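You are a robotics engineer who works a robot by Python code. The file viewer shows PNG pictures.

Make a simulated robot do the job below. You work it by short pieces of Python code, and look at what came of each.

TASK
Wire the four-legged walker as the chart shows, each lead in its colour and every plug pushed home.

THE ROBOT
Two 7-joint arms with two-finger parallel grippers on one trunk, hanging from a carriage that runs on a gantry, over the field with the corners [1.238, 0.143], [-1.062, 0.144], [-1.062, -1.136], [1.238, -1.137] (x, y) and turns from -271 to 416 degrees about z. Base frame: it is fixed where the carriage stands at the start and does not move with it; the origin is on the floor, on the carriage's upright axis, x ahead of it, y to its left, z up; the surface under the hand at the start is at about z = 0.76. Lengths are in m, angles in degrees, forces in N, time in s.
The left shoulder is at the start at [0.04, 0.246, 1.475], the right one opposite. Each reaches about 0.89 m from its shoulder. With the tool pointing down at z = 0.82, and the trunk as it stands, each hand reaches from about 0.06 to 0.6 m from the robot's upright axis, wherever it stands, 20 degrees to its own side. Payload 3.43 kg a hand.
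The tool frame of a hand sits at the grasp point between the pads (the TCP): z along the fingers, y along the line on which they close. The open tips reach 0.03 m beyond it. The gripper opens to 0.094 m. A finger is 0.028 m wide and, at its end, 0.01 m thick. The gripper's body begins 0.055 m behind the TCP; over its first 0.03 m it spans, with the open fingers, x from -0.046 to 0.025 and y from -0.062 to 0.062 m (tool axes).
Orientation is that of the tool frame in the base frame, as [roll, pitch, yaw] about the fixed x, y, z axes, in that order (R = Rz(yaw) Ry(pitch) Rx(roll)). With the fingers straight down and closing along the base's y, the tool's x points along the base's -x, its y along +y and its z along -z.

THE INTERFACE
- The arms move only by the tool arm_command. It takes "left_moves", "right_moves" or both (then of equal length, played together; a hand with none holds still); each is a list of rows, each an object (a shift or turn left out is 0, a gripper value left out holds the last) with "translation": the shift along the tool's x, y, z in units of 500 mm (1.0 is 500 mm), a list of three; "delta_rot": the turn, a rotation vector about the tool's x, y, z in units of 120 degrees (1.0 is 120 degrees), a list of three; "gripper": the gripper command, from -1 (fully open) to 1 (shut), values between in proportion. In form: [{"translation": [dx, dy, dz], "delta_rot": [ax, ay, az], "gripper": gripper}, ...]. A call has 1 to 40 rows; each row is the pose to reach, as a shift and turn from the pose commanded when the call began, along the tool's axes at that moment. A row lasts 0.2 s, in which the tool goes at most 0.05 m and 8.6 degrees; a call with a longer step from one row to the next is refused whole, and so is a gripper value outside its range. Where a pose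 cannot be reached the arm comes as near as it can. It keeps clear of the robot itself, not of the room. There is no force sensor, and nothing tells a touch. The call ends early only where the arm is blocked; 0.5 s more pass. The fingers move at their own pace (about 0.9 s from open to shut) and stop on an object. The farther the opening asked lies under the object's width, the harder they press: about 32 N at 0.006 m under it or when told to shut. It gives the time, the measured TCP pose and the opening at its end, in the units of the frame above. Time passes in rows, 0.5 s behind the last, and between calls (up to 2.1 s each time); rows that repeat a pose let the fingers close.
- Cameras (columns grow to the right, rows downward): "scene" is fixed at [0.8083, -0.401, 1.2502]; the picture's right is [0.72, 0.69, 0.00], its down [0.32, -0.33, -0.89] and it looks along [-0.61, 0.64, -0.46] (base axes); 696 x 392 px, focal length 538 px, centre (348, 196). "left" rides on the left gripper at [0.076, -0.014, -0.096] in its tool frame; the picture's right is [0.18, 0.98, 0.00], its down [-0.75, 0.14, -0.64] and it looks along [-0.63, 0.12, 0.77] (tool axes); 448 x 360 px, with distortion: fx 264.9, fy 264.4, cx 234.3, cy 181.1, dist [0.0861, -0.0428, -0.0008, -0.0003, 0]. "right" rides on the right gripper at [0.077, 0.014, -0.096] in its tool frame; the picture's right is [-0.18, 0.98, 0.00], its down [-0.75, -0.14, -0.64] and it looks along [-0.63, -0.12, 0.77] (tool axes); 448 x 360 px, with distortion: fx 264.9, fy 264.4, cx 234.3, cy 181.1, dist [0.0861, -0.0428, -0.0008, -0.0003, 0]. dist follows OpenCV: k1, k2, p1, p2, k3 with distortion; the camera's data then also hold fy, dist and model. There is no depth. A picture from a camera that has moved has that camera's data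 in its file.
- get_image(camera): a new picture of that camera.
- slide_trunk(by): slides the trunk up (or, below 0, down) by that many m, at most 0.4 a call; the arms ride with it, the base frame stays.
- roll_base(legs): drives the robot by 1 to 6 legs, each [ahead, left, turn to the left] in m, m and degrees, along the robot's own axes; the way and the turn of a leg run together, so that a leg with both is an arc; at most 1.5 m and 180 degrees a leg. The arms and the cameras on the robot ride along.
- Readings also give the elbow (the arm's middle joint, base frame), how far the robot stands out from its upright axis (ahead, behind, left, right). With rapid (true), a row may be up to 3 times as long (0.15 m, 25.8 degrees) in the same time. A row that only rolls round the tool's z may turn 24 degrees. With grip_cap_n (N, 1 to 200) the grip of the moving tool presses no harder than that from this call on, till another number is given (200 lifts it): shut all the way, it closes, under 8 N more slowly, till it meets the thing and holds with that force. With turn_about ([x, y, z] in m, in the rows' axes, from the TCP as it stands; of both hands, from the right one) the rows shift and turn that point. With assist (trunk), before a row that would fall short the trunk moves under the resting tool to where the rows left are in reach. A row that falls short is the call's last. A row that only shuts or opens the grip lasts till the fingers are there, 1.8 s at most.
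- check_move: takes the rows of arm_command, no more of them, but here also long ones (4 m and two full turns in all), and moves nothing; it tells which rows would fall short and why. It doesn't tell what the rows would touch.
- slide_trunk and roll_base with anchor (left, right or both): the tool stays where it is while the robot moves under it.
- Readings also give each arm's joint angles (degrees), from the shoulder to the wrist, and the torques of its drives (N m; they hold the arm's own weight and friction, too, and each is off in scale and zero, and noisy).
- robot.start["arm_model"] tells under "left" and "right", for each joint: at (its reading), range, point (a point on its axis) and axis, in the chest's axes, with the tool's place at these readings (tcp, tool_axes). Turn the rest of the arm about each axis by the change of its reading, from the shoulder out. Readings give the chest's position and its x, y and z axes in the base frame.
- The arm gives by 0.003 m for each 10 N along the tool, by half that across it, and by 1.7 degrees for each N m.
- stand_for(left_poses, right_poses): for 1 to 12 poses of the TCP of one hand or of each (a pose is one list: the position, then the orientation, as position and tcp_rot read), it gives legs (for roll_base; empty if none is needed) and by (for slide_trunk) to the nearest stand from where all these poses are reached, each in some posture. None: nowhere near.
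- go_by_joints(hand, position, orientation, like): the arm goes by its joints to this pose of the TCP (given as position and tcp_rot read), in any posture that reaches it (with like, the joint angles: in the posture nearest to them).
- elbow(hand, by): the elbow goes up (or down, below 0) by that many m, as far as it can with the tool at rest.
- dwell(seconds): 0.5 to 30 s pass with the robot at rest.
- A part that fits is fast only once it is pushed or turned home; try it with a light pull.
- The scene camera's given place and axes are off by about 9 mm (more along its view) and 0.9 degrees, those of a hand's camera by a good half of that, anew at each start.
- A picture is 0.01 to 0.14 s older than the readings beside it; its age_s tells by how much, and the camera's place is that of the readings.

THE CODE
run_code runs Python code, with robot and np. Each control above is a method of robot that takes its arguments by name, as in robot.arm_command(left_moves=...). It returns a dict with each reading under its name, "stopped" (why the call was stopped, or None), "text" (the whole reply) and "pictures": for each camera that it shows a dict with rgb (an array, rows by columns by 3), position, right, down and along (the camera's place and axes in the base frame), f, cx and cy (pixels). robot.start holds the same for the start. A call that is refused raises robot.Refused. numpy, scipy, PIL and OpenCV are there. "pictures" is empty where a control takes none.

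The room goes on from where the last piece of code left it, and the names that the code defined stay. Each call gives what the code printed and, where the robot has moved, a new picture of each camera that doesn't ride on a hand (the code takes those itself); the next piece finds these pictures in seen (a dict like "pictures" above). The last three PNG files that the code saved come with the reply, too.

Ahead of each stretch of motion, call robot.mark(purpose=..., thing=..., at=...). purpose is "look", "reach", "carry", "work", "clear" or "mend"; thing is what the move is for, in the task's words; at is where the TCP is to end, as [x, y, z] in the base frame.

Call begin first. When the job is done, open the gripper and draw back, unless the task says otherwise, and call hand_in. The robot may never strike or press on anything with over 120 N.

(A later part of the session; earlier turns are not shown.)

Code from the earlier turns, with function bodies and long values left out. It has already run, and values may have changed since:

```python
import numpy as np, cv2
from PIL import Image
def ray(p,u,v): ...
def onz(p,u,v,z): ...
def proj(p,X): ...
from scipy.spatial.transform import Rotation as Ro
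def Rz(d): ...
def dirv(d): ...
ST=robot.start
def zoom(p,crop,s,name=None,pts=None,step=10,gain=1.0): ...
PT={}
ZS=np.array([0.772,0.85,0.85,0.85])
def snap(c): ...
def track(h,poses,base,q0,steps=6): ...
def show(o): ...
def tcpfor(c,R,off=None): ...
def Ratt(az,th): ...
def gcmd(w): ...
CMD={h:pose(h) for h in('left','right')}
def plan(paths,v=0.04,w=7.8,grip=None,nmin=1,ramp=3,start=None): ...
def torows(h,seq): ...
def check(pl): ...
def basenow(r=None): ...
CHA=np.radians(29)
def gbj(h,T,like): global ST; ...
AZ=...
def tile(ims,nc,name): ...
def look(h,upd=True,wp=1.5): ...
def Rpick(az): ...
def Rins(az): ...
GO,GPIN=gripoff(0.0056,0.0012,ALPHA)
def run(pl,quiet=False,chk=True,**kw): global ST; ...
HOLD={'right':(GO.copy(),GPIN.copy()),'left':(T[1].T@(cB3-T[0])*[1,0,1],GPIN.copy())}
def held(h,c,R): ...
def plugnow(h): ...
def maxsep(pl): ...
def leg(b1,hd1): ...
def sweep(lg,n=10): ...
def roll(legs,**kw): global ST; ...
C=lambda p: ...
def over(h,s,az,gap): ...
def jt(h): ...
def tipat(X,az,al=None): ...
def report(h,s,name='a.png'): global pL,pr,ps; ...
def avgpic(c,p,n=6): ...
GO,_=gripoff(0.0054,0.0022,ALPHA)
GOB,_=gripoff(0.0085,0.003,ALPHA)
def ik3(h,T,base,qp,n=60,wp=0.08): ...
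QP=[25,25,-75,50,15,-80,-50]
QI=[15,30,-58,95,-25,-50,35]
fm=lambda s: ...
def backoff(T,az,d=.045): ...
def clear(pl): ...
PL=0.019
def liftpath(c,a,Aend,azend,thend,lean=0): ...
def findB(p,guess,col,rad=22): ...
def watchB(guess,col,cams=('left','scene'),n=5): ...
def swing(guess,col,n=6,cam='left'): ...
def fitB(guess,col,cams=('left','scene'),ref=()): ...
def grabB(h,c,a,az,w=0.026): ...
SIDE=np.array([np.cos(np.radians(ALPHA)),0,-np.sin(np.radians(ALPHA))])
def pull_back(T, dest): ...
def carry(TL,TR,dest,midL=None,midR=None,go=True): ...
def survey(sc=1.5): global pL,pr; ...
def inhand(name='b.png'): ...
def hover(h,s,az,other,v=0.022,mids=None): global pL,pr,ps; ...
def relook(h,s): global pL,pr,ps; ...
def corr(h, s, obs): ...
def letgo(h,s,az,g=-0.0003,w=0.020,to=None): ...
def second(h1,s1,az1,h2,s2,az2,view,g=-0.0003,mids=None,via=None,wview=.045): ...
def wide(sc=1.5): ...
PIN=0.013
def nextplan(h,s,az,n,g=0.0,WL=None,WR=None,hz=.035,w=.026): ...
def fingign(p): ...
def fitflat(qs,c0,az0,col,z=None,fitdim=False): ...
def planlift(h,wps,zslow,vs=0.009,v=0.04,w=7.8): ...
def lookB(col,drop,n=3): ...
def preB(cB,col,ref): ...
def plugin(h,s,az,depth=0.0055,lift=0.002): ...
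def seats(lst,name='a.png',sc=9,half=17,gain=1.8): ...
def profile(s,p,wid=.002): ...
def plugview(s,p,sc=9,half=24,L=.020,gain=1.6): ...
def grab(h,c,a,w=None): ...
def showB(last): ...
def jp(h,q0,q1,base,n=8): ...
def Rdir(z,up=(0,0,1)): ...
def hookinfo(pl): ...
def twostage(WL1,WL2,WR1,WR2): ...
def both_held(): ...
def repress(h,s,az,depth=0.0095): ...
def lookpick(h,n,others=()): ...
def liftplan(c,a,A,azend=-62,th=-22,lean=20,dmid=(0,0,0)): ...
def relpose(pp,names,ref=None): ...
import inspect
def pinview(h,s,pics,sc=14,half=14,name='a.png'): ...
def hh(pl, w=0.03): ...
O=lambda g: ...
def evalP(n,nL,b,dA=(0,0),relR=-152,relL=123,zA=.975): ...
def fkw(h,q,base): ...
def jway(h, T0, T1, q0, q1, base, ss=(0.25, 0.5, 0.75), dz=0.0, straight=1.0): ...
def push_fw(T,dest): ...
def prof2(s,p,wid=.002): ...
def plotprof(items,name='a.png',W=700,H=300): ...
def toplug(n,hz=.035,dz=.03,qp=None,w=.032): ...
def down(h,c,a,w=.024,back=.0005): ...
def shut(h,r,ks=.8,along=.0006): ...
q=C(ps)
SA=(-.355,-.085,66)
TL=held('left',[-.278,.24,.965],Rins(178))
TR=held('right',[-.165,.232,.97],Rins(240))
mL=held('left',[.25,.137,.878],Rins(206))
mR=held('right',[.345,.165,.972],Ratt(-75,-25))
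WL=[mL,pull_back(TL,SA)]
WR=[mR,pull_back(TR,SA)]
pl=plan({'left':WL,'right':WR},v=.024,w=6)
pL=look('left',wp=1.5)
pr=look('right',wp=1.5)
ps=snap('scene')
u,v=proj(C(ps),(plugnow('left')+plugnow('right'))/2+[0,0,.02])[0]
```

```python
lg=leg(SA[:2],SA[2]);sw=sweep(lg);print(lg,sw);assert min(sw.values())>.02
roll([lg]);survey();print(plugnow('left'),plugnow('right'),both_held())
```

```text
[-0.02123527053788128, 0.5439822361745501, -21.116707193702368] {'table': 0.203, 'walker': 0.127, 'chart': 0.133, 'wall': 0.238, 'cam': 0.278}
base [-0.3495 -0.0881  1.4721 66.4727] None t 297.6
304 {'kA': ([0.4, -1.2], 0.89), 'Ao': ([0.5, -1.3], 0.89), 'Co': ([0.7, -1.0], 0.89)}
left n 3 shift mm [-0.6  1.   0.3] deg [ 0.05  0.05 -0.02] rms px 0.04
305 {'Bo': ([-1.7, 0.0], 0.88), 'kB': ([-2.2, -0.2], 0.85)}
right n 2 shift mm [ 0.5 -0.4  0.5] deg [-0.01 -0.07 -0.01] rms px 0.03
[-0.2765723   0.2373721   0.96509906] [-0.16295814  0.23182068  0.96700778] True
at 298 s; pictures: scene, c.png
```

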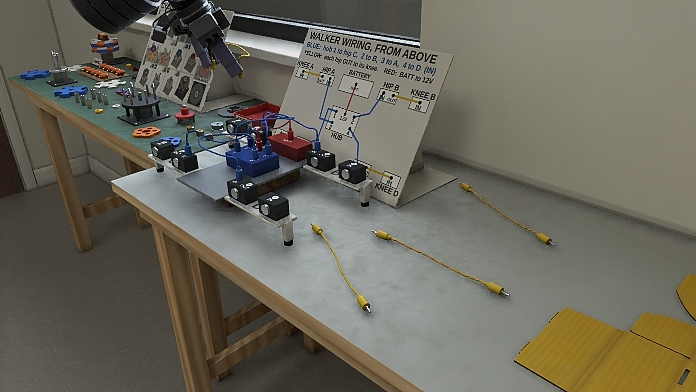

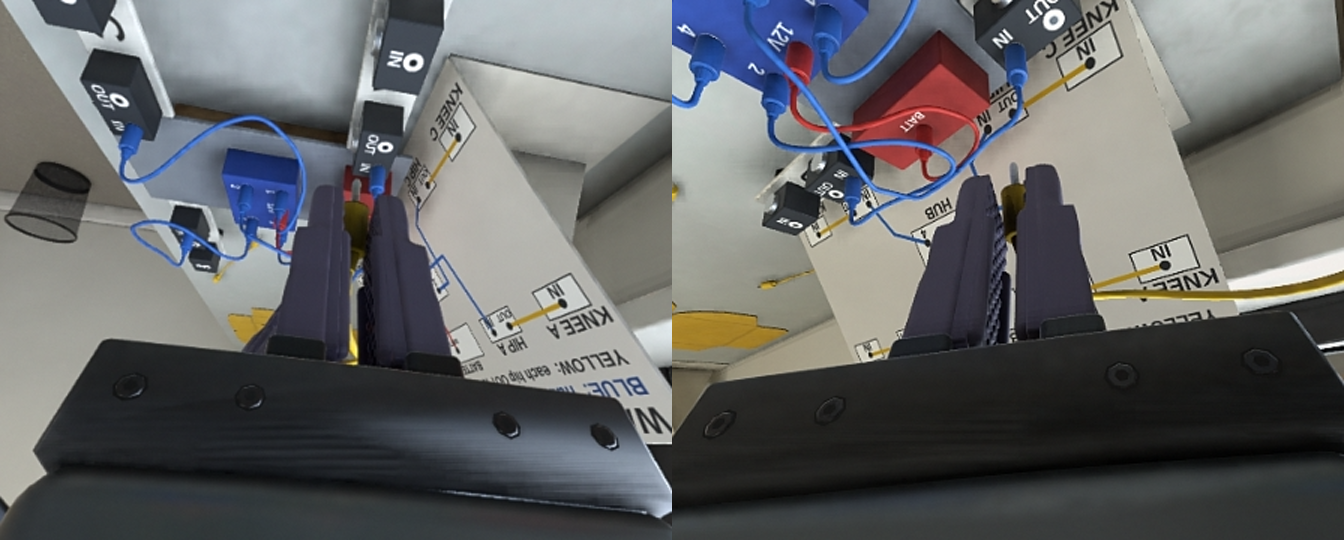

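```python
def tryhover(h,s,az,other):
    o='left' if h=='right' else 'right';T=over(h,s,az,PIN+.004);W={h:[(T[0]+[0,0,.02],T[1]),T],o:[other]}
    pl=plan(W,v=.022,w=6,ramp=2.5);print(len(pl[h]),maxsep(pl),clear(pl),hh(pl,.012));check(pl)
    for k in W:show(track(k,W[k][-1:],basenow(),ST[k+'_joint angles']))
    # where the socket would show in the other hand's camera
    q=dict(C(pL if o=='left' else pr));t0,R0=CMD[o];D=other[1]@R0.T
    q['position']=other[0]+D@(q['position']-t0)
    for k in('right','down','along'):q[k]=D@q[k]
    print('seen at',np.round(proj(q,PT[s])[0]))
oth=held('right',[-.152,.228,.908],Rins(252));tryhover('left','kA',178,oth)
```

```text
8 [0.113 0.111 0.108 0.106 0.106 0.108 0.111 0.112] {'left': {'table': 0.098, 'walker': 0.023, 'chart': 0.049}, 'right': {'walker': 0.077}} [0.046 0.049 0.047 0.048 0.05  0.056 0.06  0.061]
every row is in reach
    [ 12  30 -51  93 -41 -36  27] err 0.000 marg 24 end 42 elb [-0.66  0.18  1.18]
    [ 25  33 -83 107  -3 -72  82] err 0.000 marg 30 end 36 elb [ 0.09 -0.09  1.2 ]
seen at [380.  21.]
at 298 s; pictures: scene
```

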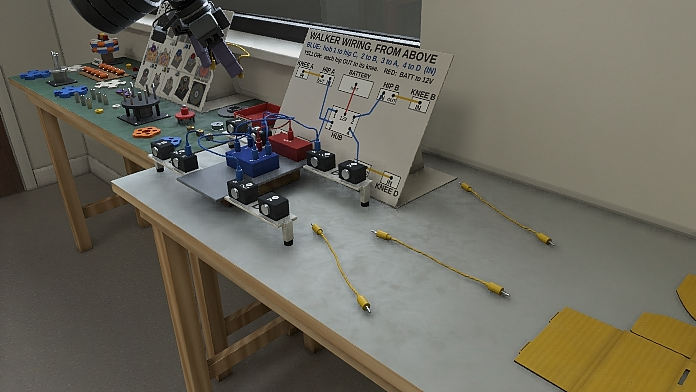

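```python
oth=held('right',[-.154,.226,.906],Rins(256))
hover('left','kA',178,oth);pinview('left','kA',[pL,pr,ps],name='b.png');wide()
```

```text
0.113 {'left': {'table': 0.098, 'walker': 0.023, 'chart': 0.049}, 'right': {'walker': 0.076}}
left [-0.2632  0.2674  0.8852] err mm [ 1.1 -0.4 -0.8] deg [0.18 0.09 0.09] open 0.0106 q [  3  23 -36  92 -45 -42  16] elb [-0.65  0.13  1.16]
right [-0.1597  0.207   0.9342] err mm [-0.7  1.1  1.5] deg [ 0.15 -0.22  0.21] open 0.0114 q [ 37  33 -94 107 -20 -68 103] elb [ 0.11 -0.05  1.23]
t 299.7 rows 8
right n 2 shift mm [-0.1 -0.   0.5] deg [ 0.02 -0.04 -0.04] rms px 0.02
tip-socket mm [ 0.1 -0.3  3.6]
at 300 s; pictures: scene, a.png, b.png, c.png
```

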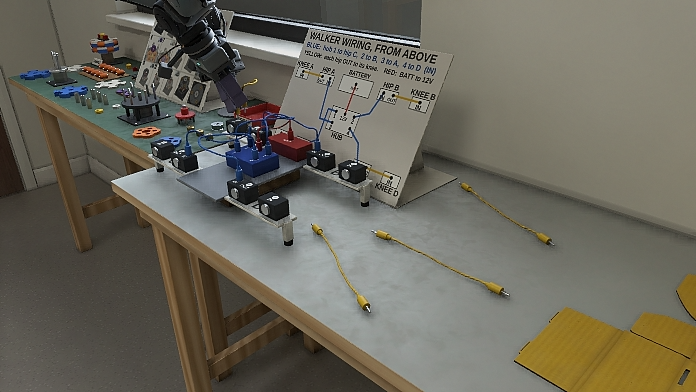

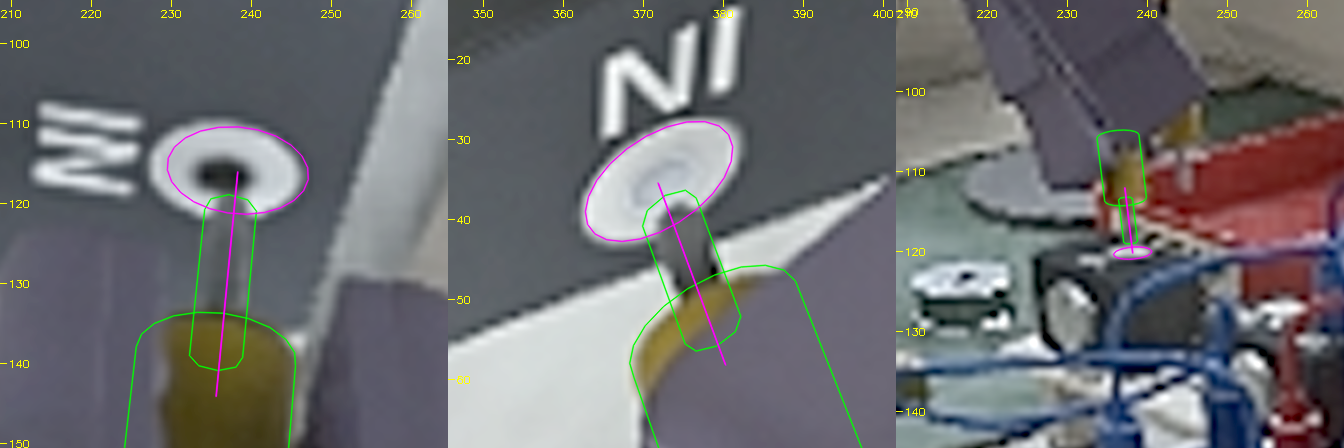

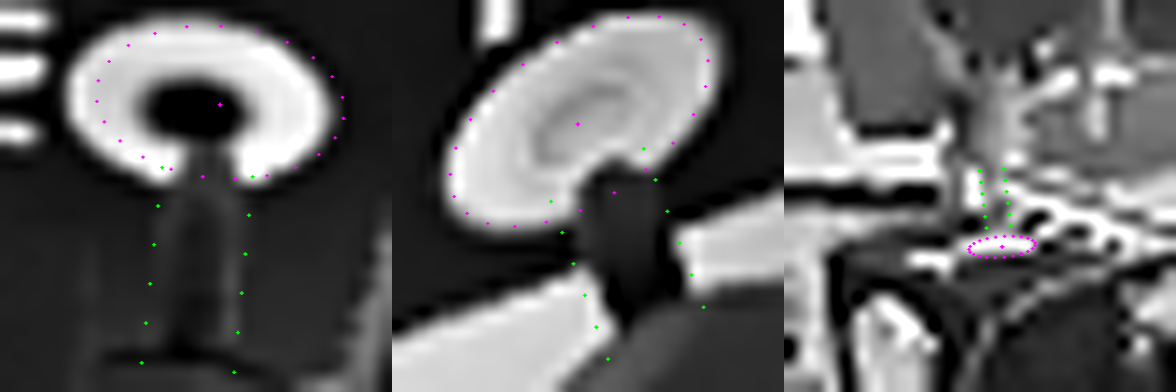

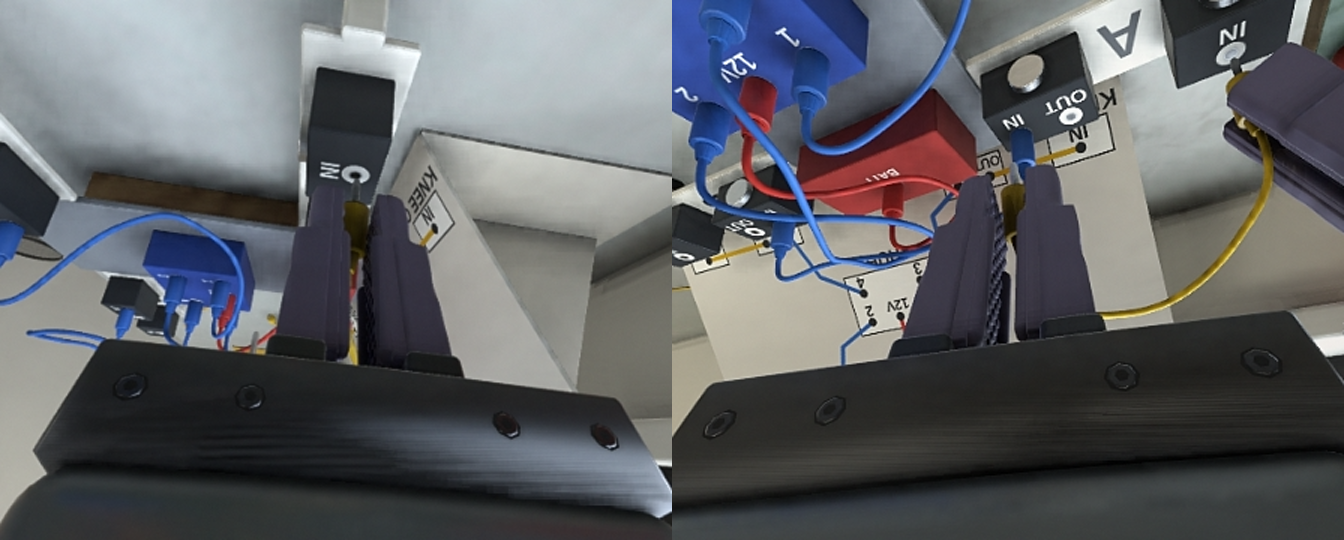

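```python
corr('left','kA',[(pL,1.6,0),(pr,-.3,.5)])
plugin('left','kA',178,0.008,lift=.0019)
```

```text
plug shift mm [ 0.   0.9 -0.3]
left [-0.2632  0.2677  0.8685] err mm [1.1 0.9 7.2] deg [-0.11 -0.8   0.15] open 0.0106 q [  3  23 -37  89 -42 -39  13] elb [-0.65  0.13  1.15]
t 301.6 rows 8
force [  3.7   0.2 -16.3] dtau [-4.25  1.48 -1.95 -5.68 -0.26 -1.    0.05]
right n 2 shift mm [-0.5  0.1  0.4] deg [ 0.02  0.03 -0.05] rms px 0.03
face above top mm [ 1.5 -0.3 -0.5]
left [-0.2628  0.2677  0.8687] err mm [ 1.5  0.9 -2. ] deg [-0.18 -0.09  0.11] open 0.0106 q [  3  23 -37  89 -43 -40  14] elb [-0.64  0.13  1.15]
t 302.2 rows 2
force [-3.5 -2.5  6.8] dtau [ 0.51 -0.98 -0.18  1.75 -0.63  0.15  0.12]
right n 2 shift mm [ 0.1 -0.4 -0.1] deg [-0.04  0.02 -0.08] rms px 0.02
face above top mm [ 1.5  0.4 -0.9]
at 302 s; pictures: scene, a.png
```

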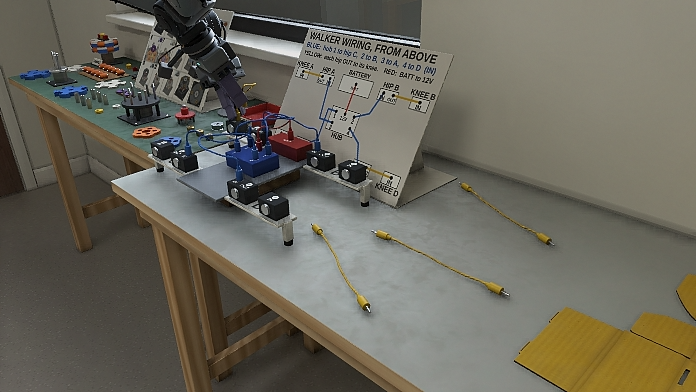

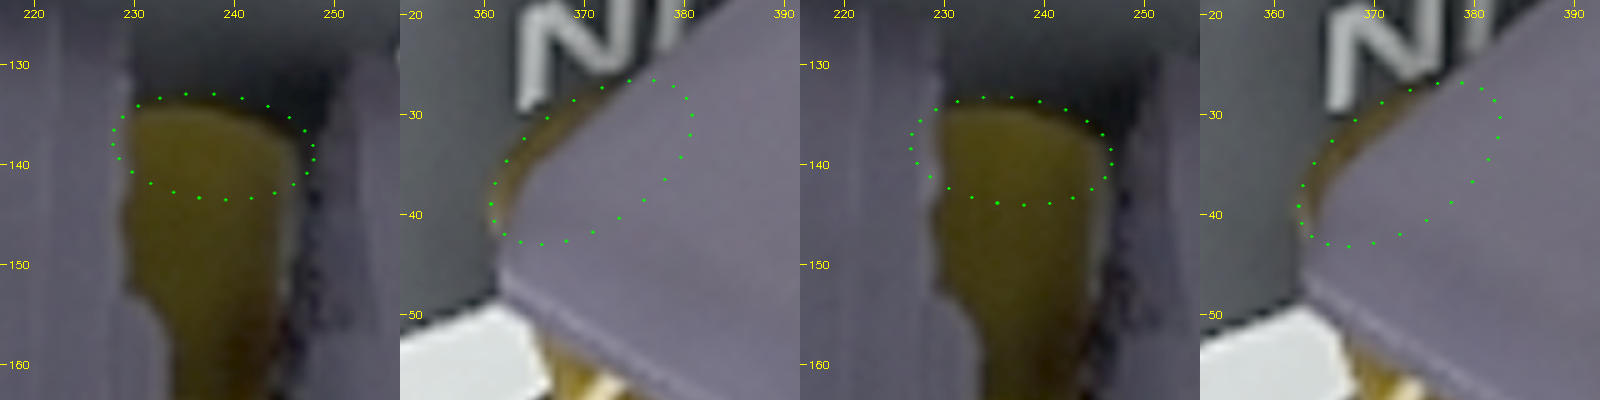

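```python
def trysecond(h1,s1,az1,h2,s2,az2,view,mids=None,via=None):
    T=over(h1,s1,az1,0);T2=over(h2,s2,az2,PIN+.004);W={h1:[backoff(T,az1,.04)]+(via or [])+[view],h2:(mids or [])+[(T2[0]+[0,0,.018],T2[1]),T2]}
    pl=plan(W,v=.02,w=6,ramp=2.5);print(len(pl[h1]),clear(pl),hh(pl,.025));check(pl)
    print('cord span',np.round([np.linalg.norm(p+R@HOLD[h2][0]-PT[s1]-[0,0,PL/2]) for p,R,_ in pl[h2]],3))
    for k in W:show(track(k,W[k][-1:],basenow(),ST[k+'_joint angles']))
    q=dict(C(pL if h1=='left' else pr));t0,R0=CMD[h1];D=view[1]@R0.T;q['position']=view[0]+D@(q['position']-t0)
    for k in('right','down','along'):q[k]=D@q[k]
    print('seen at',np.round(proj(q,PT[s2])[0]))
view=tipat([-.31,.30,.895],166)
trysecond('left','kA',178,'right','Ao',222,view)
```

```text
9 {'left': {'table': 0.085, 'walker': 0.011, 'chart': 0.04}, 'right': {'table': 0.099, 'walker': 0.024, 'chart': 0.058}} [0.063 0.061 0.052 0.051 0.052 0.05  0.048 0.054 0.055]
every row is in reach
cord span [0.117 0.113 0.106 0.099 0.093 0.087 0.081 0.077 0.076]
    [ 20  43 -53  99 -54 -24  30] err 0.000 marg 28 end 30 elb [-0.71  0.23  1.23]
    [ 23  14 -82  85  16 -81  89] err 0.000 marg 33 end 33 elb [-0.01 -0.05  1.16]
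seen at [221. 155.]
at 302 s; pictures: scene
```

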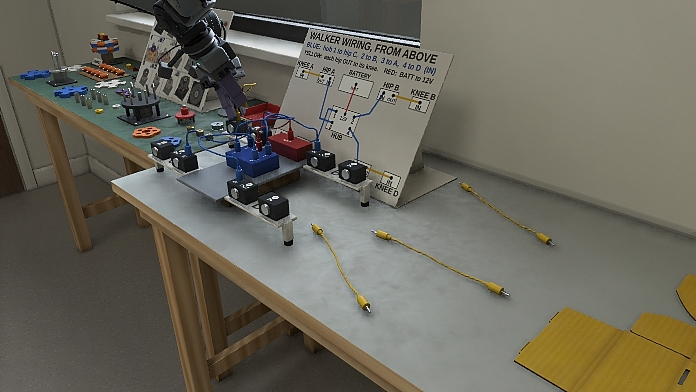

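```python
second('left','kA',178,'right','Ao',222,view,g=-.0008)
pinview('right','Ao',[pr,pL,ps],name='b.png');wide()
```

```text
{'left': {'table': 0.083, 'walker': 0.009, 'chart': 0.04}, 'right': {'table': 0.099, 'walker': 0.024, 'chart': 0.058}}
left [-0.3258  0.3031  0.9325] err mm [ 1.3 -1.2  1.1] deg [-0.11 -0.08 -0.15] open 0.0451 q [  8  32 -31  97 -66 -33  20] elb [-0.69  0.17  1.18]
right [-0.1871  0.253   0.887 ] err mm [ 0.4 -0.2 -0.1] deg [-0.07  0.34 -0.11] open 0.0114 q [ 27  15 -82  85 -11 -81 114] elb [ 0.01 -0.03  1.17]
t 306.1 rows 9
left n 1 shift mm [0.1 0.1 0.1] deg [-0.01 -0.02  0.03] rms px 0.01
tip-socket mm [-0.1 -0.1  3.7]
at 306 s; pictures: scene, a.png, b.png, c.png
```

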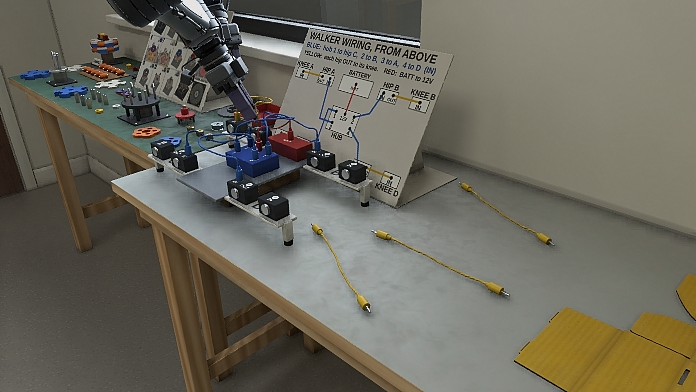

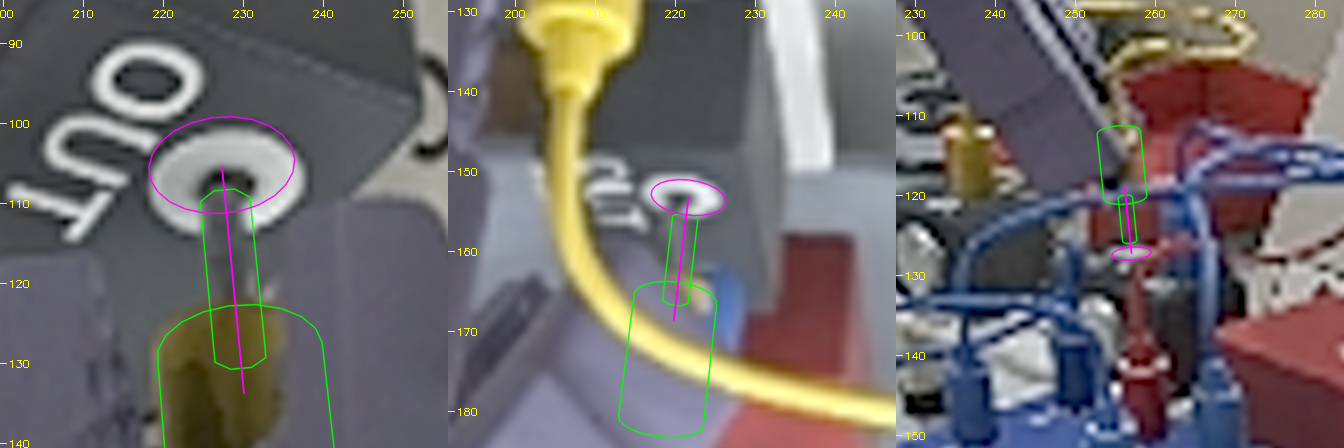

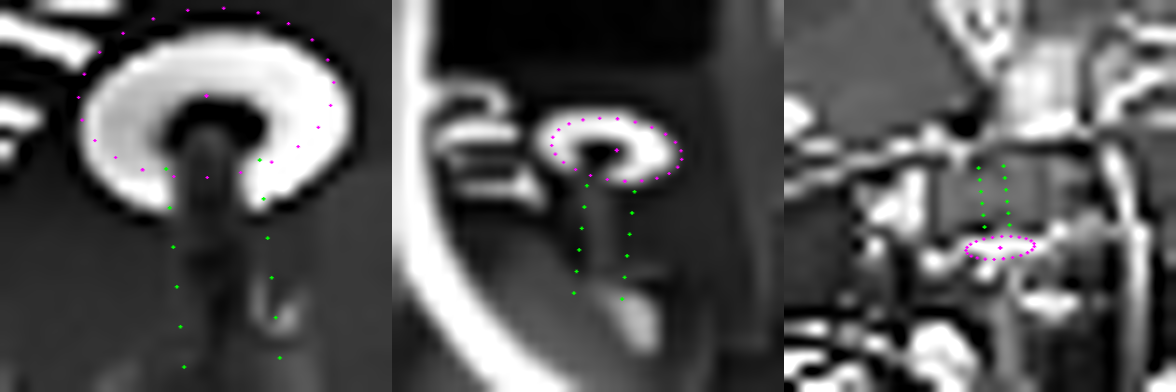

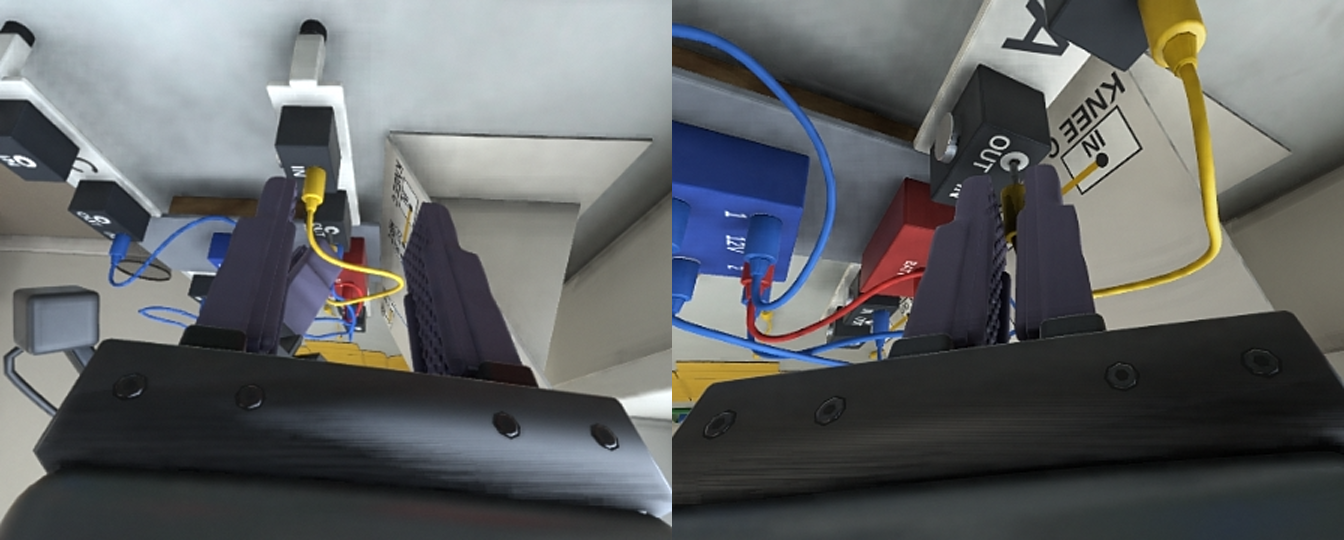

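```python
corr('right','Ao',[(pr,-1.1,-2.3),(pL,.15,-.8)])
plugin('right','Ao',222,0.008,lift=.0019)
```

```text
plug shift mm [ 0.5 -0.3 -1.6]
right [-0.1882  0.2528  0.8708] err mm [-0.2 -0.7  7.1] deg [ 0.47 -0.52 -0.4 ] open 0.0115 q [ 28  13 -85  81  -8 -79 115] elb [-0.   -0.03  1.18]
t 307.9 rows 8
force [ -2.1   5.5 -24.5] dtau [-6.26  1.21 -3.33 -5.21 -0.71  2.12  0.01]
left n 1 shift mm [0.3 0.2 0.2] deg [-0.01 -0.04  0.07] rms px 0.02
face above top mm [ 0.3 -0.2 -0.8]
right [-0.1883  0.2533  0.8703] err mm [-0.3 -0.2 -2.8] deg [ 0.06  0.19 -0.11] open 0.0114 q [ 27  14 -84  82  -9 -79 114] elb [ 0.   -0.03  1.17]
t 308.5 rows 2
force [-0.5 -1.7 -0.6] dtau [-1.78 -0.1  -0.54 -0.05 -0.26 -0.04 -0.02]
left n 1 shift mm [-0.  -0.1  0.1] deg [-0.02 -0.01 -0.01] rms px 0.01
face above top mm [-0.1 -0.5 -1.3]
at 308 s; pictures: scene, a.png
```

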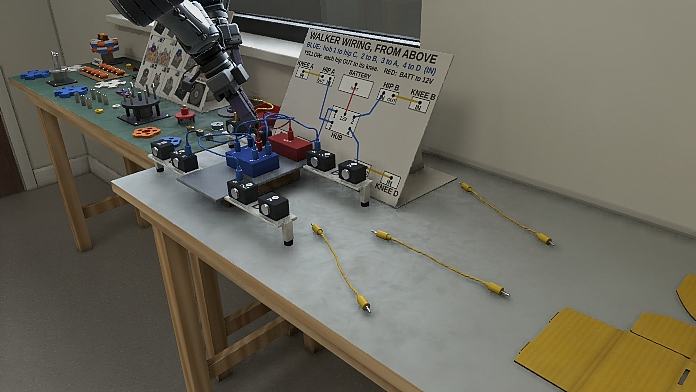

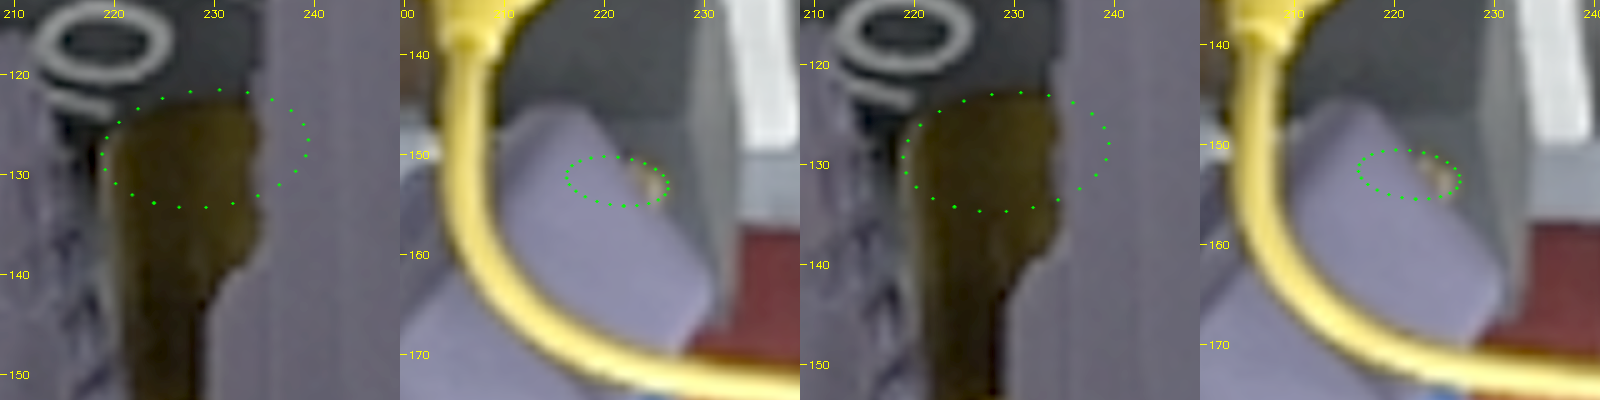

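```python
run({'right':[over('right','Ao',222,.0025)+(None,)]*2});report('right','Ao')
```

```text
right [-0.1883  0.2532  0.8704] err mm [-0.3 -0.3 -3.8] deg [ 0.06  0.19 -0.11] open 0.0114 q [ 27  14 -84  82  -9 -79 114] elb [ 0.   -0.02  1.17]
t 309.0 rows 2
force [-1.1 -2.9  2.4] dtau [-0.72 -1.42 -0.93  0.81 -0.12 -0.19  0.07]
left n 1 shift mm [-0.  -0.1  0.2] deg [-0.03 -0.02 -0.02] rms px 0.01
face above top mm [-0.2 -0.5 -1.2]
at 309 s; pictures: scene, a.png
```

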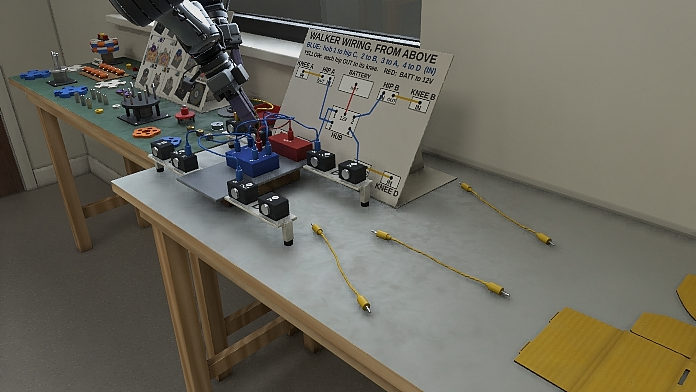

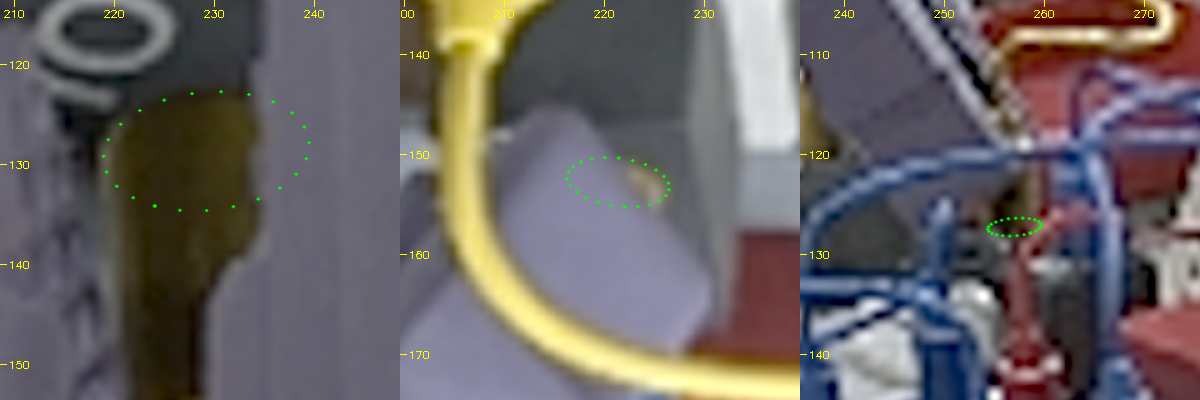

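```python
for b in[(.14,-.12,87),(.15,-.11,90),(.13,-.11,85)]:print(b,[fm(s) for s in evalP('y2R','y2L',b,dA=(.01,.01))])
SP=(.145,-.112,88)
def relp(b,ahead,left,z):return np.array([b[0],b[1],0])+Rz(b[-1])@[ahead,left,z]
b=basenow();UP=(relp(b,.28,-.11,.985),Ratt(b[3]-146,-20));WAIT2=(np.array([.10,.115,.99]),Rins(207))
Tn=over('right','Ao',222,0);st=dict(CMD);st['right']=Tn
WL=[pull_back(WAIT2,SP)];WR=[backoff(Tn,222),UP]
pl=plan({'left':WL,'right':WR},start=st,v=.03,grip={'right':lambda f:gcmd(.019 if f<.45 else .032),'left':gcmd(.036)})
print(len(pl['right']),clear(pl),hh(pl),WL[0][0],UP[0]);check(pl)
show(track('left',WL,b,ST['left_joint angles']));show(track('right',WR,b,ST['right_joint angles']))
```

```text
(0.14, -0.12, 87) ['[ 20  14 -83  46  17 -95 -41] m20', '[  54   53 -101  127  -40  -52  110] m17', '[ 17   7 -69  72 -15 -43  29] m14']
(0.15, -0.11, 90) ['[ 18  16 -82  50  18 -97 -39] m17', '[  52   55 -102  129  -37  -54  106] m14', '[ 15   7 -71  74 -12 -44  28] m14']
(0.13, -0.11, 85) ['[ 21  15 -84  47  17 -94 -41] m20', '[  54   53 -101  127  -40  -52  110] m16', '[ 16   7 -70  73 -14 -43  29] m14']
12 {'left': {'walker': 0.089, 'chart': 0.043}, 'right': {'table': 0.088, 'walker': 0.013, 'chart': 0.054}} [0.047 0.041 0.036 0.045 0.054 0.065 0.076 0.086 0.094 0.1   0.104 0.105] [-0.30873436  0.13957213  0.99      ] [-0.13754404  0.12468497  0.985     ]
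every row is in reach
    [ -2  42 -55 128 -32 -56  40] err 0.000 marg 16 end 16 elb [-0.75  0.14  1.2 ]
    [ 25  14 -87  91  19 -87  91] err 0.000 marg 27 end 27 elb [-0.   -0.04  1.17]
    [-15  28 -28 125 -49 -71  55] err 0.000 marg 19 end 19 elb [ 0.   -0.25  1.17]
at 309 s; pictures: scene
```

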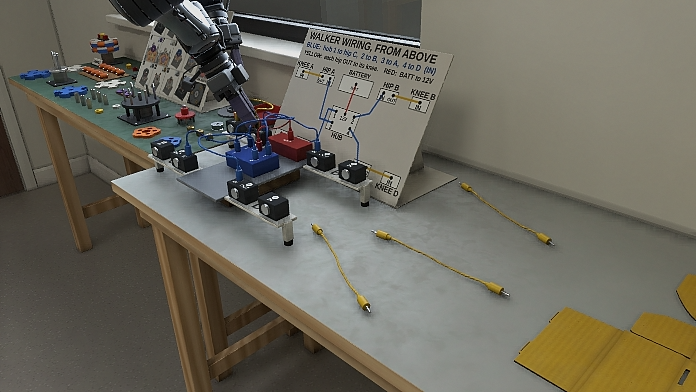

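```python
WL=[(np.array([-.355,.25,.975]),Rins(173)),pull_back(WAIT2,SP)]
pl=plan({'left':WL,'right':WR},start=st,v=.03,grip={'right':lambda f:gcmd(.019 if f<.45 else .032),'left':gcmd(.036)});print(hh(pl))
letgo('right','Ao',222,0.0,w=.019,to=UP[0]);run(pl)
survey()
a1=avgpic('left',pL);a2=avgpic('right',pr)
tile([plugview(s,p,sc=10,half=19,gain=1.3) for s,p in[('kA',a2),('Ao',a2),('Ai',a2),('h1',a2),('h3',a2),('h4',a2),('h2',a2),('v12',a2),('h4',a1),('h3',a1)] if 20<proj(C(p),PT[s])[0][0]<430 and 12<proj(C(p),PT[s])[0][1]<300],5,'a.png')
```

```text
[0.048 0.047 0.048 0.063 0.076 0.085 0.092 0.099 0.103 0.104 0.105 0.105]
left [-0.3093  0.1402  0.9885] err mm [-0.6  0.6 -1.5] deg [-0.27  0.07 -0.21] open 0.0361 q [-18  32 -36 127 -39 -59  27] elb [-0.74  0.05  1.18]
right [-0.1397  0.123   0.9847] err mm [-2.2 -1.7 -0.3] deg [0.13 0.41 0.07] open 0.0319 q [ 21  46 -69 125 -50 -61  92] elb [ 0.14 -0.14  1.24]
t 312.8 rows 12
327 {'kC': ([-0.2, -0.5], 0.88), 'Co': ([-0.3, -0.6], 0.89)}
left n 2 shift mm [-0.1  0.5  0.2] deg [ 0.01 -0.02  0.04] rms px 0.03
328 {'Bo': ([-1.3, 0.7], 0.88)}
right n 1 shift mm [ 0.9 -0.6  0.1] deg [-0.02 -0.04 -0.06] rms px 0.01
at 313 s; pictures: scene, c.png, a.png
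```

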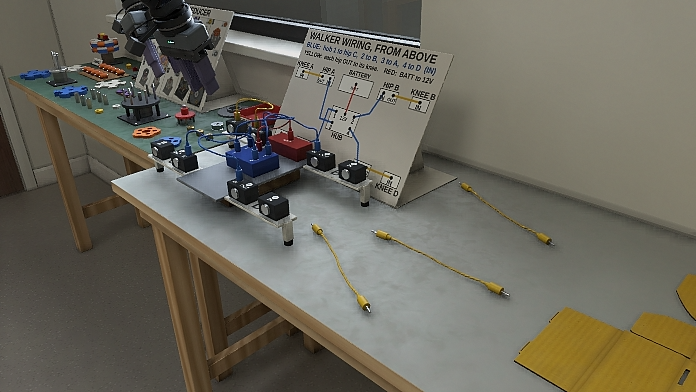

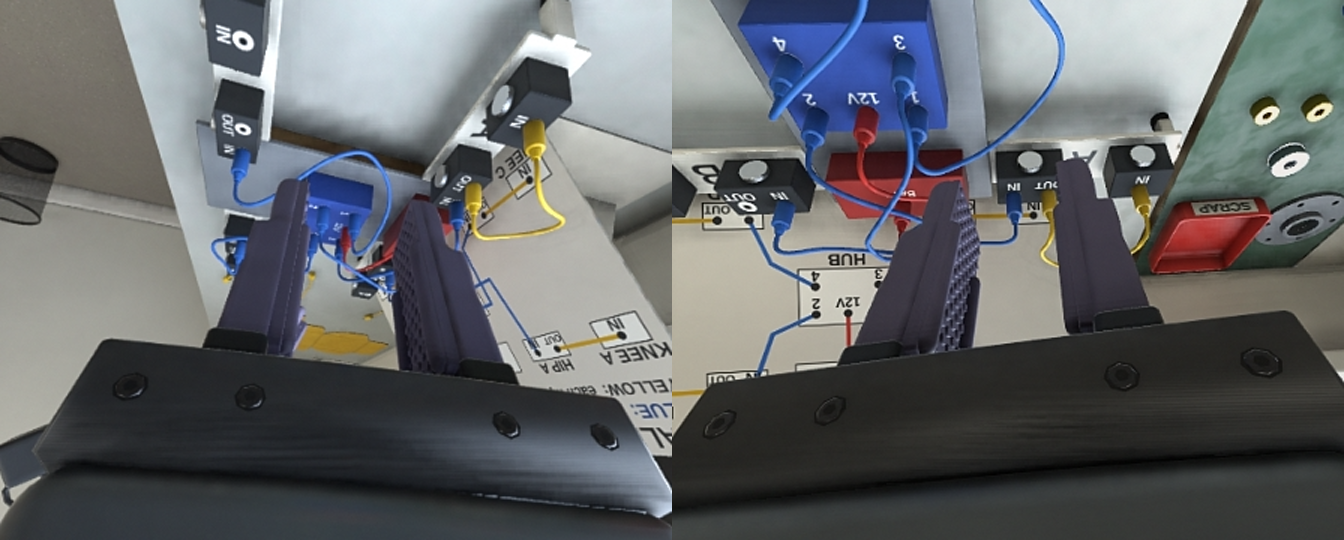

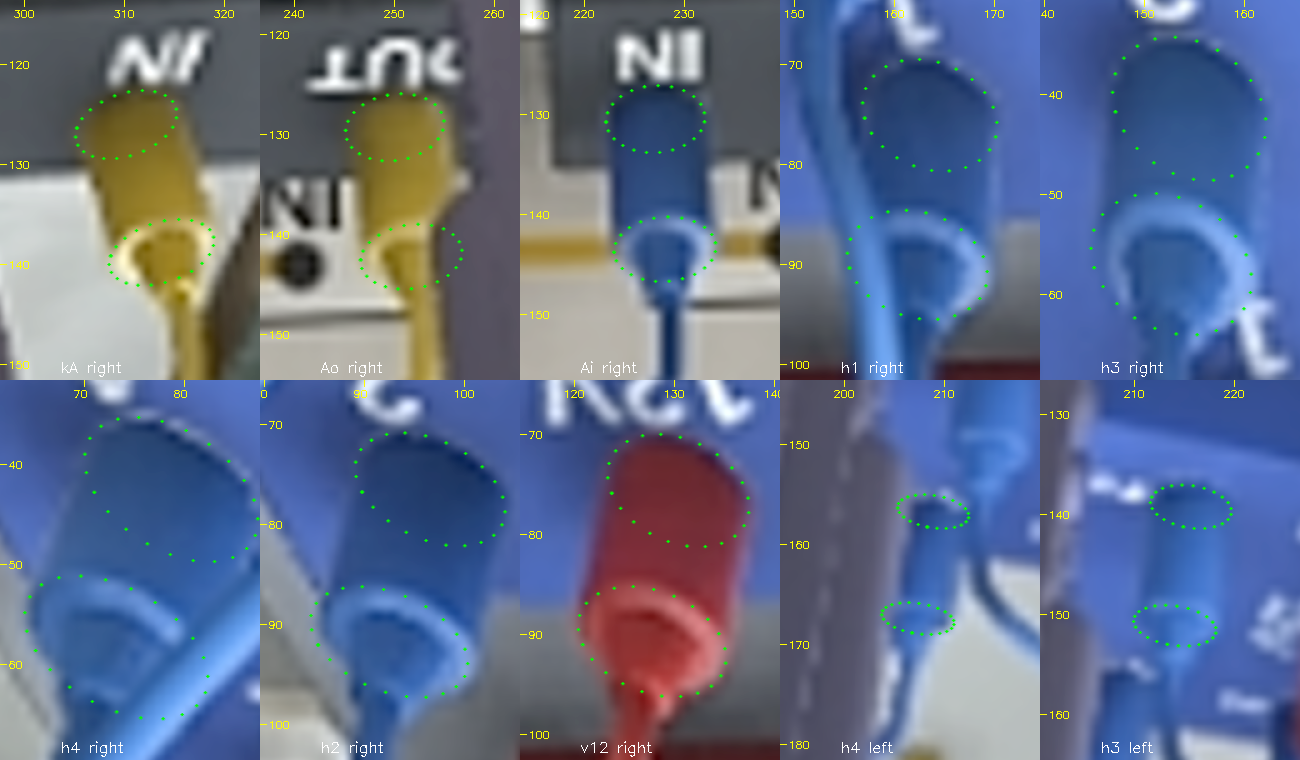

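```python
n='y2R';cP=PT[n].copy();cP[2]=ZS[0];a=AZ[n]
robot.mark(purpose='reach',thing='plug of second yellow lead',at=tcpfor(cP,Rpick(a),GO)[0].tolist())
lg=leg(SP[:2],SP[2]);sw=sweep(lg);print(lg,sw);assert min(sw.values())>.02
roll([lg]);pl=toplug(n)
```

```text
[0.08663640145676062, -0.4911236954017083, 21.53489041945481] {'table': 0.197, 'walker': 0.122, 'chart': 0.193, 'wall': 0.335, 'cam': 0.301}
base [ 0.1489 -0.1135  1.4712 87.5356] None t 315.8
17 {'right': {'table': 0.039}} 0.105
right hand would fall short: row 14, 15, 16, 17 (row 14: joint 3, 5 at its end (1 is at the shoulder); short by 0.006 m and 3.0 degrees; another posture of the arm reaches the last pose; with assist the robot looks for a place from which the rows are in reach)
    [  9  42 -59 121 -48 -79  65] err 0.000 marg 20 end 22 elb [ 0.61 -0.03  1.21]
    [ 10  39 -62 112 -35 -94  36] err 0.000 marg 21 end 21 elb [ 0.59 -0.03  1.2 ]
    [  15   33  -69   93  -25 -103   11] err 0.000 marg 11 end 11 elb [ 0.56 -0.    1.18]
    [  19   19  -72   59  -23 -104   -9] err 0.000 marg 10 end 11 elb [0.49 0.03 1.16]
at 316 s; pictures: scene
```

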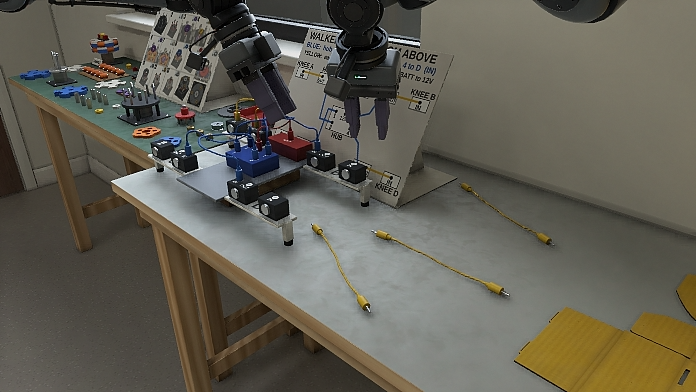

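```python
def toplug2(n,lean=0,yaw=0,dy=0,hz=.035,dz=.03,w=.032,qp=None):
    cP=PT[n].copy();cP[2]=ZS[0];a=AZ[n];b=basenow()
    hov=tcpfor(cP+dirv(a)*-.005+[0,0,hz],Rpick(a),GO);q1=ik3('right',hov,b,QP if qp is None else qp)[0]
    W=jway('right',CMD['right'],hov,np.array(ST['right_joint angles']),q1,b,dz=dz)
    W=[(t+[0,dy*k,0],Rz(yaw*k)@Ro.from_rotvec(dirv(a)*np.radians(lean*k)).as_matrix()@R) for (t,R),k in zip(W,(.7,1,.7))]+[hov]
    pl=plan({'right':W},grip={'right':gcmd(w)})
    full=pl['right']+[tcpfor(cP+[0,0,z],Rpick(a),GO)+(None,) for z in(.014,0)]
    r=robot.check_move(right_moves=torows('right',full));return pl,r['text']
print(np.round(ST['right_joint angles']))
for lean,yaw,dy in[(0,0,.04),(10,0,0),(-10,0,0),(-20,0,0),(0,15,0),(0,-15,0),(20,0,0),(-10,0,.04),(0,0,-.04)]:
    pl,t=toplug2(n,lean,yaw,dy);print(lean,yaw,dy,len(pl['right']),t[:130])
```

```text
[ 21.  46. -69. 125. -50. -61.  93.]
0 0 0.04 17 right hand would fall short: row 15, 16, 17 (row 15: joint 3, 5 at its end (1 is at the shoulder); short by 0.017 m and 7.0 degree
10 0 0 18 right hand would fall short: row 14, 15, 16, 17, 18, 19 (row 14: the arm would meet the robot's body; short by 0.007 m and 3.0 deg
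-10 0 0 16 right hand would fall short: row 14, 15, 16 (row 14: joint 3, 5 at its end (1 is at the shoulder); short by 0.015 m and 6.0 degree
-20 0 0 16 right hand would fall short: row 14, 15, 16 (row 14: joint 3, 5 at its end (1 is at the shoulder); short by 0.01 m and 4.0 degrees
0 15 0 18 every row is in reach
0 -15 0 17 right hand would fall short: row 14, 15, 16, 17 (row 14: joint 3, 5 at its end (1 is at the shoulder); short by 0.007 m and 4.0 de
20 0 0 19 every row is in reach
-10 0 0.04 16 right hand would fall short: row 14, 15, 16 (row 14: joint 3, 5 at its end (1 is at the shoulder); short by 0.008 m and 4.0 degree
0 0 -0.04 17 right hand would fall short: row 14, 15, 16, 17 (row 14: joint 3, 5 at its end (1 is at the shoulder); short by 0.02 m and 8.0 deg
at 316 s; pictures: scene
```

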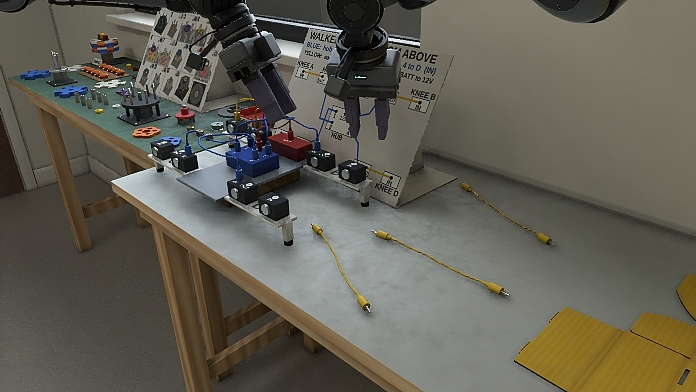

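```python
b=basenow();hov=tcpfor(cP+dirv(a)*-.005+[0,0,.04],Rpick(a),GO)
for qp in([22,22,-82,58,-5,-100,-25],QP):
    s=ik3('right',hov,b,qp);print(fm(s),np.round(s[3][3],2));jp('right',np.array(ST['right_joint angles']),s[0],np.array(b))
```

```text
[  20   21  -78   63   -2 -105  -25] m10 [0.5  0.03 1.17]
       [[0.27, 0.16, 0.98], [0.31, 0.21, 0.92], [0.36, 0.23, 0.87], [0.41, 0.22, 0.83], [0.46, 0.19, 0.83]] {'table': 0.04, 'walker': 0.12, 'chart': 0.13}
[  21   21  -83   63   11 -105  -36] m10 [0.5  0.03 1.17]
       [[0.27, 0.16, 0.98], [0.3, 0.21, 0.92], [0.36, 0.23, 0.86], [0.41, 0.22, 0.83], [0.46, 0.19, 0.83]] {'table': 0.04, 'walker': 0.12, 'chart': 0.13}
at 316 s; pictures: none, as the robot has not moved
```

```python
gbj('right',hov,[20,21,-79,63,3,-105,-29])
p,c,a=lookpick('right','y2R',['y1R','y4R'])
```

```text
Traceback (most recent call last):
  File "code176", line 2, in <module>
    gbj('right',hov,[20,21,-79,63,3,-105,-29])
    ~~~^^^^^^^^^^^^^^^^^^^^^^^^^^^^^^^^^^^^^^^
  File "code18", line 6, in gbj
    r=robot.go_by_joints(hand=h,position=np.array(T[0]).tolist(),orientation=eul(T[1]),like=np.array(like).tolist());ST=r
Refused: it found no way there; nothing moved
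at 316 s; pictures: scene
```

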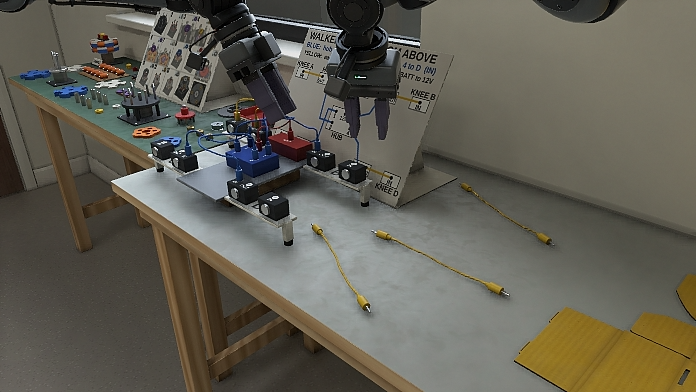

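```python
def toplug3(n,th=53,lean=0,yaw=0,dx=0,hz=.033,dz=.015,w=.032,qp=None):
    cP=PT[n].copy();cP[2]=ZS[0];a=AZ[n];b=basenow()
    hov=tcpfor(cP+dirv(a)*-.005+[0,0,hz],Ratt(a,th),GO);q1=ik3('right',hov,b,QP if qp is None else qp)[0]
    W=jway('right',CMD['right'],hov,np.array(ST['right_joint angles']),q1,b,dz=dz)
    W=[(t+[dx*k,0,0],Rz(yaw*k)@Ro.from_rotvec(dirv(a)*np.radians(lean*k)).as_matrix()@R) for (t,R),k in zip(W,(.7,1,.7))]+[hov]
    pl=plan({'right':W},grip={'right':gcmd(w)})
    full=pl['right']+[tcpfor(cP+[0,0,z],Ratt(a,t_),GO)+(None,) for z,t_ in((.022,(th+62)/2),(.012,62),(0,62))]
    r=robot.check_move(right_moves=torows('right',full));return pl,r['text'],q1
print(np.allclose(Ratt(5,62),Rpick(5)))
for th,lean,yaw in[(54,0,0),(50,0,0),(54,0,10),(54,10,10),(54,0,20),(50,10,10)]:
    pl,t,q1=toplug3(n,th,lean,yaw);print(th,lean,yaw,len(pl['right']),np.round(q1),t[:130],clear(pl))
```

```text
True
54 0 0 16 [  18.   25.  -78.   69.   15. -100.  -41.] every row is in reach {'right': {'table': 0.038}}
50 0 0 16 [ 16.  27. -75.  73.  17. -98. -44.] every row is in reach {'right': {'table': 0.039}}
54 0 10 17 [  18.   25.  -78.   69.   15. -100.  -41.] every row is in reach {'right': {'table': 0.038}}
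54 10 10 18 [  18.   25.  -78.   69.   15. -100.  -41.] every row is in reach {'right': {'table': 0.038}}
54 0 20 18 [  18.   25.  -78.   69.   15. -100.  -41.] every row is in reach {'right': {'table': 0.038}}
50 10 10 18 [ 16.  27. -75.  73.  17. -98. -44.] every row is in reach {'right': {'table': 0.039}}
at 316 s; pictures: scene
```

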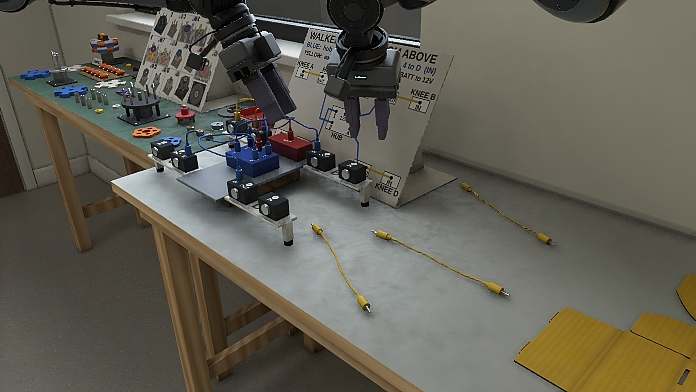

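```python
pl,t,q1=toplug3(n,52,0,4);print(t);run(pl)
p,c,a=lookpick('right','y2R',['y1R','y4R'])
```

```text
every row is in reach
right [0.466  0.192  0.8237] err mm [ 1.3 -0.8  0.6] deg [ 0.18 -0.1   0.14] open 0.0319 q [ 19  20 -59  60 -65 -99  22] elb [0.49 0.03 1.17]
t 319.5 rows 16
shift [-0.3  0.1 -0.1]
y2R [0.4919 0.1927 0.7651] moved mm [ 0.1 -0.   0. ] az -2.5 [0.0059 0.0191]
at 319 s; pictures: scene, a.png
```

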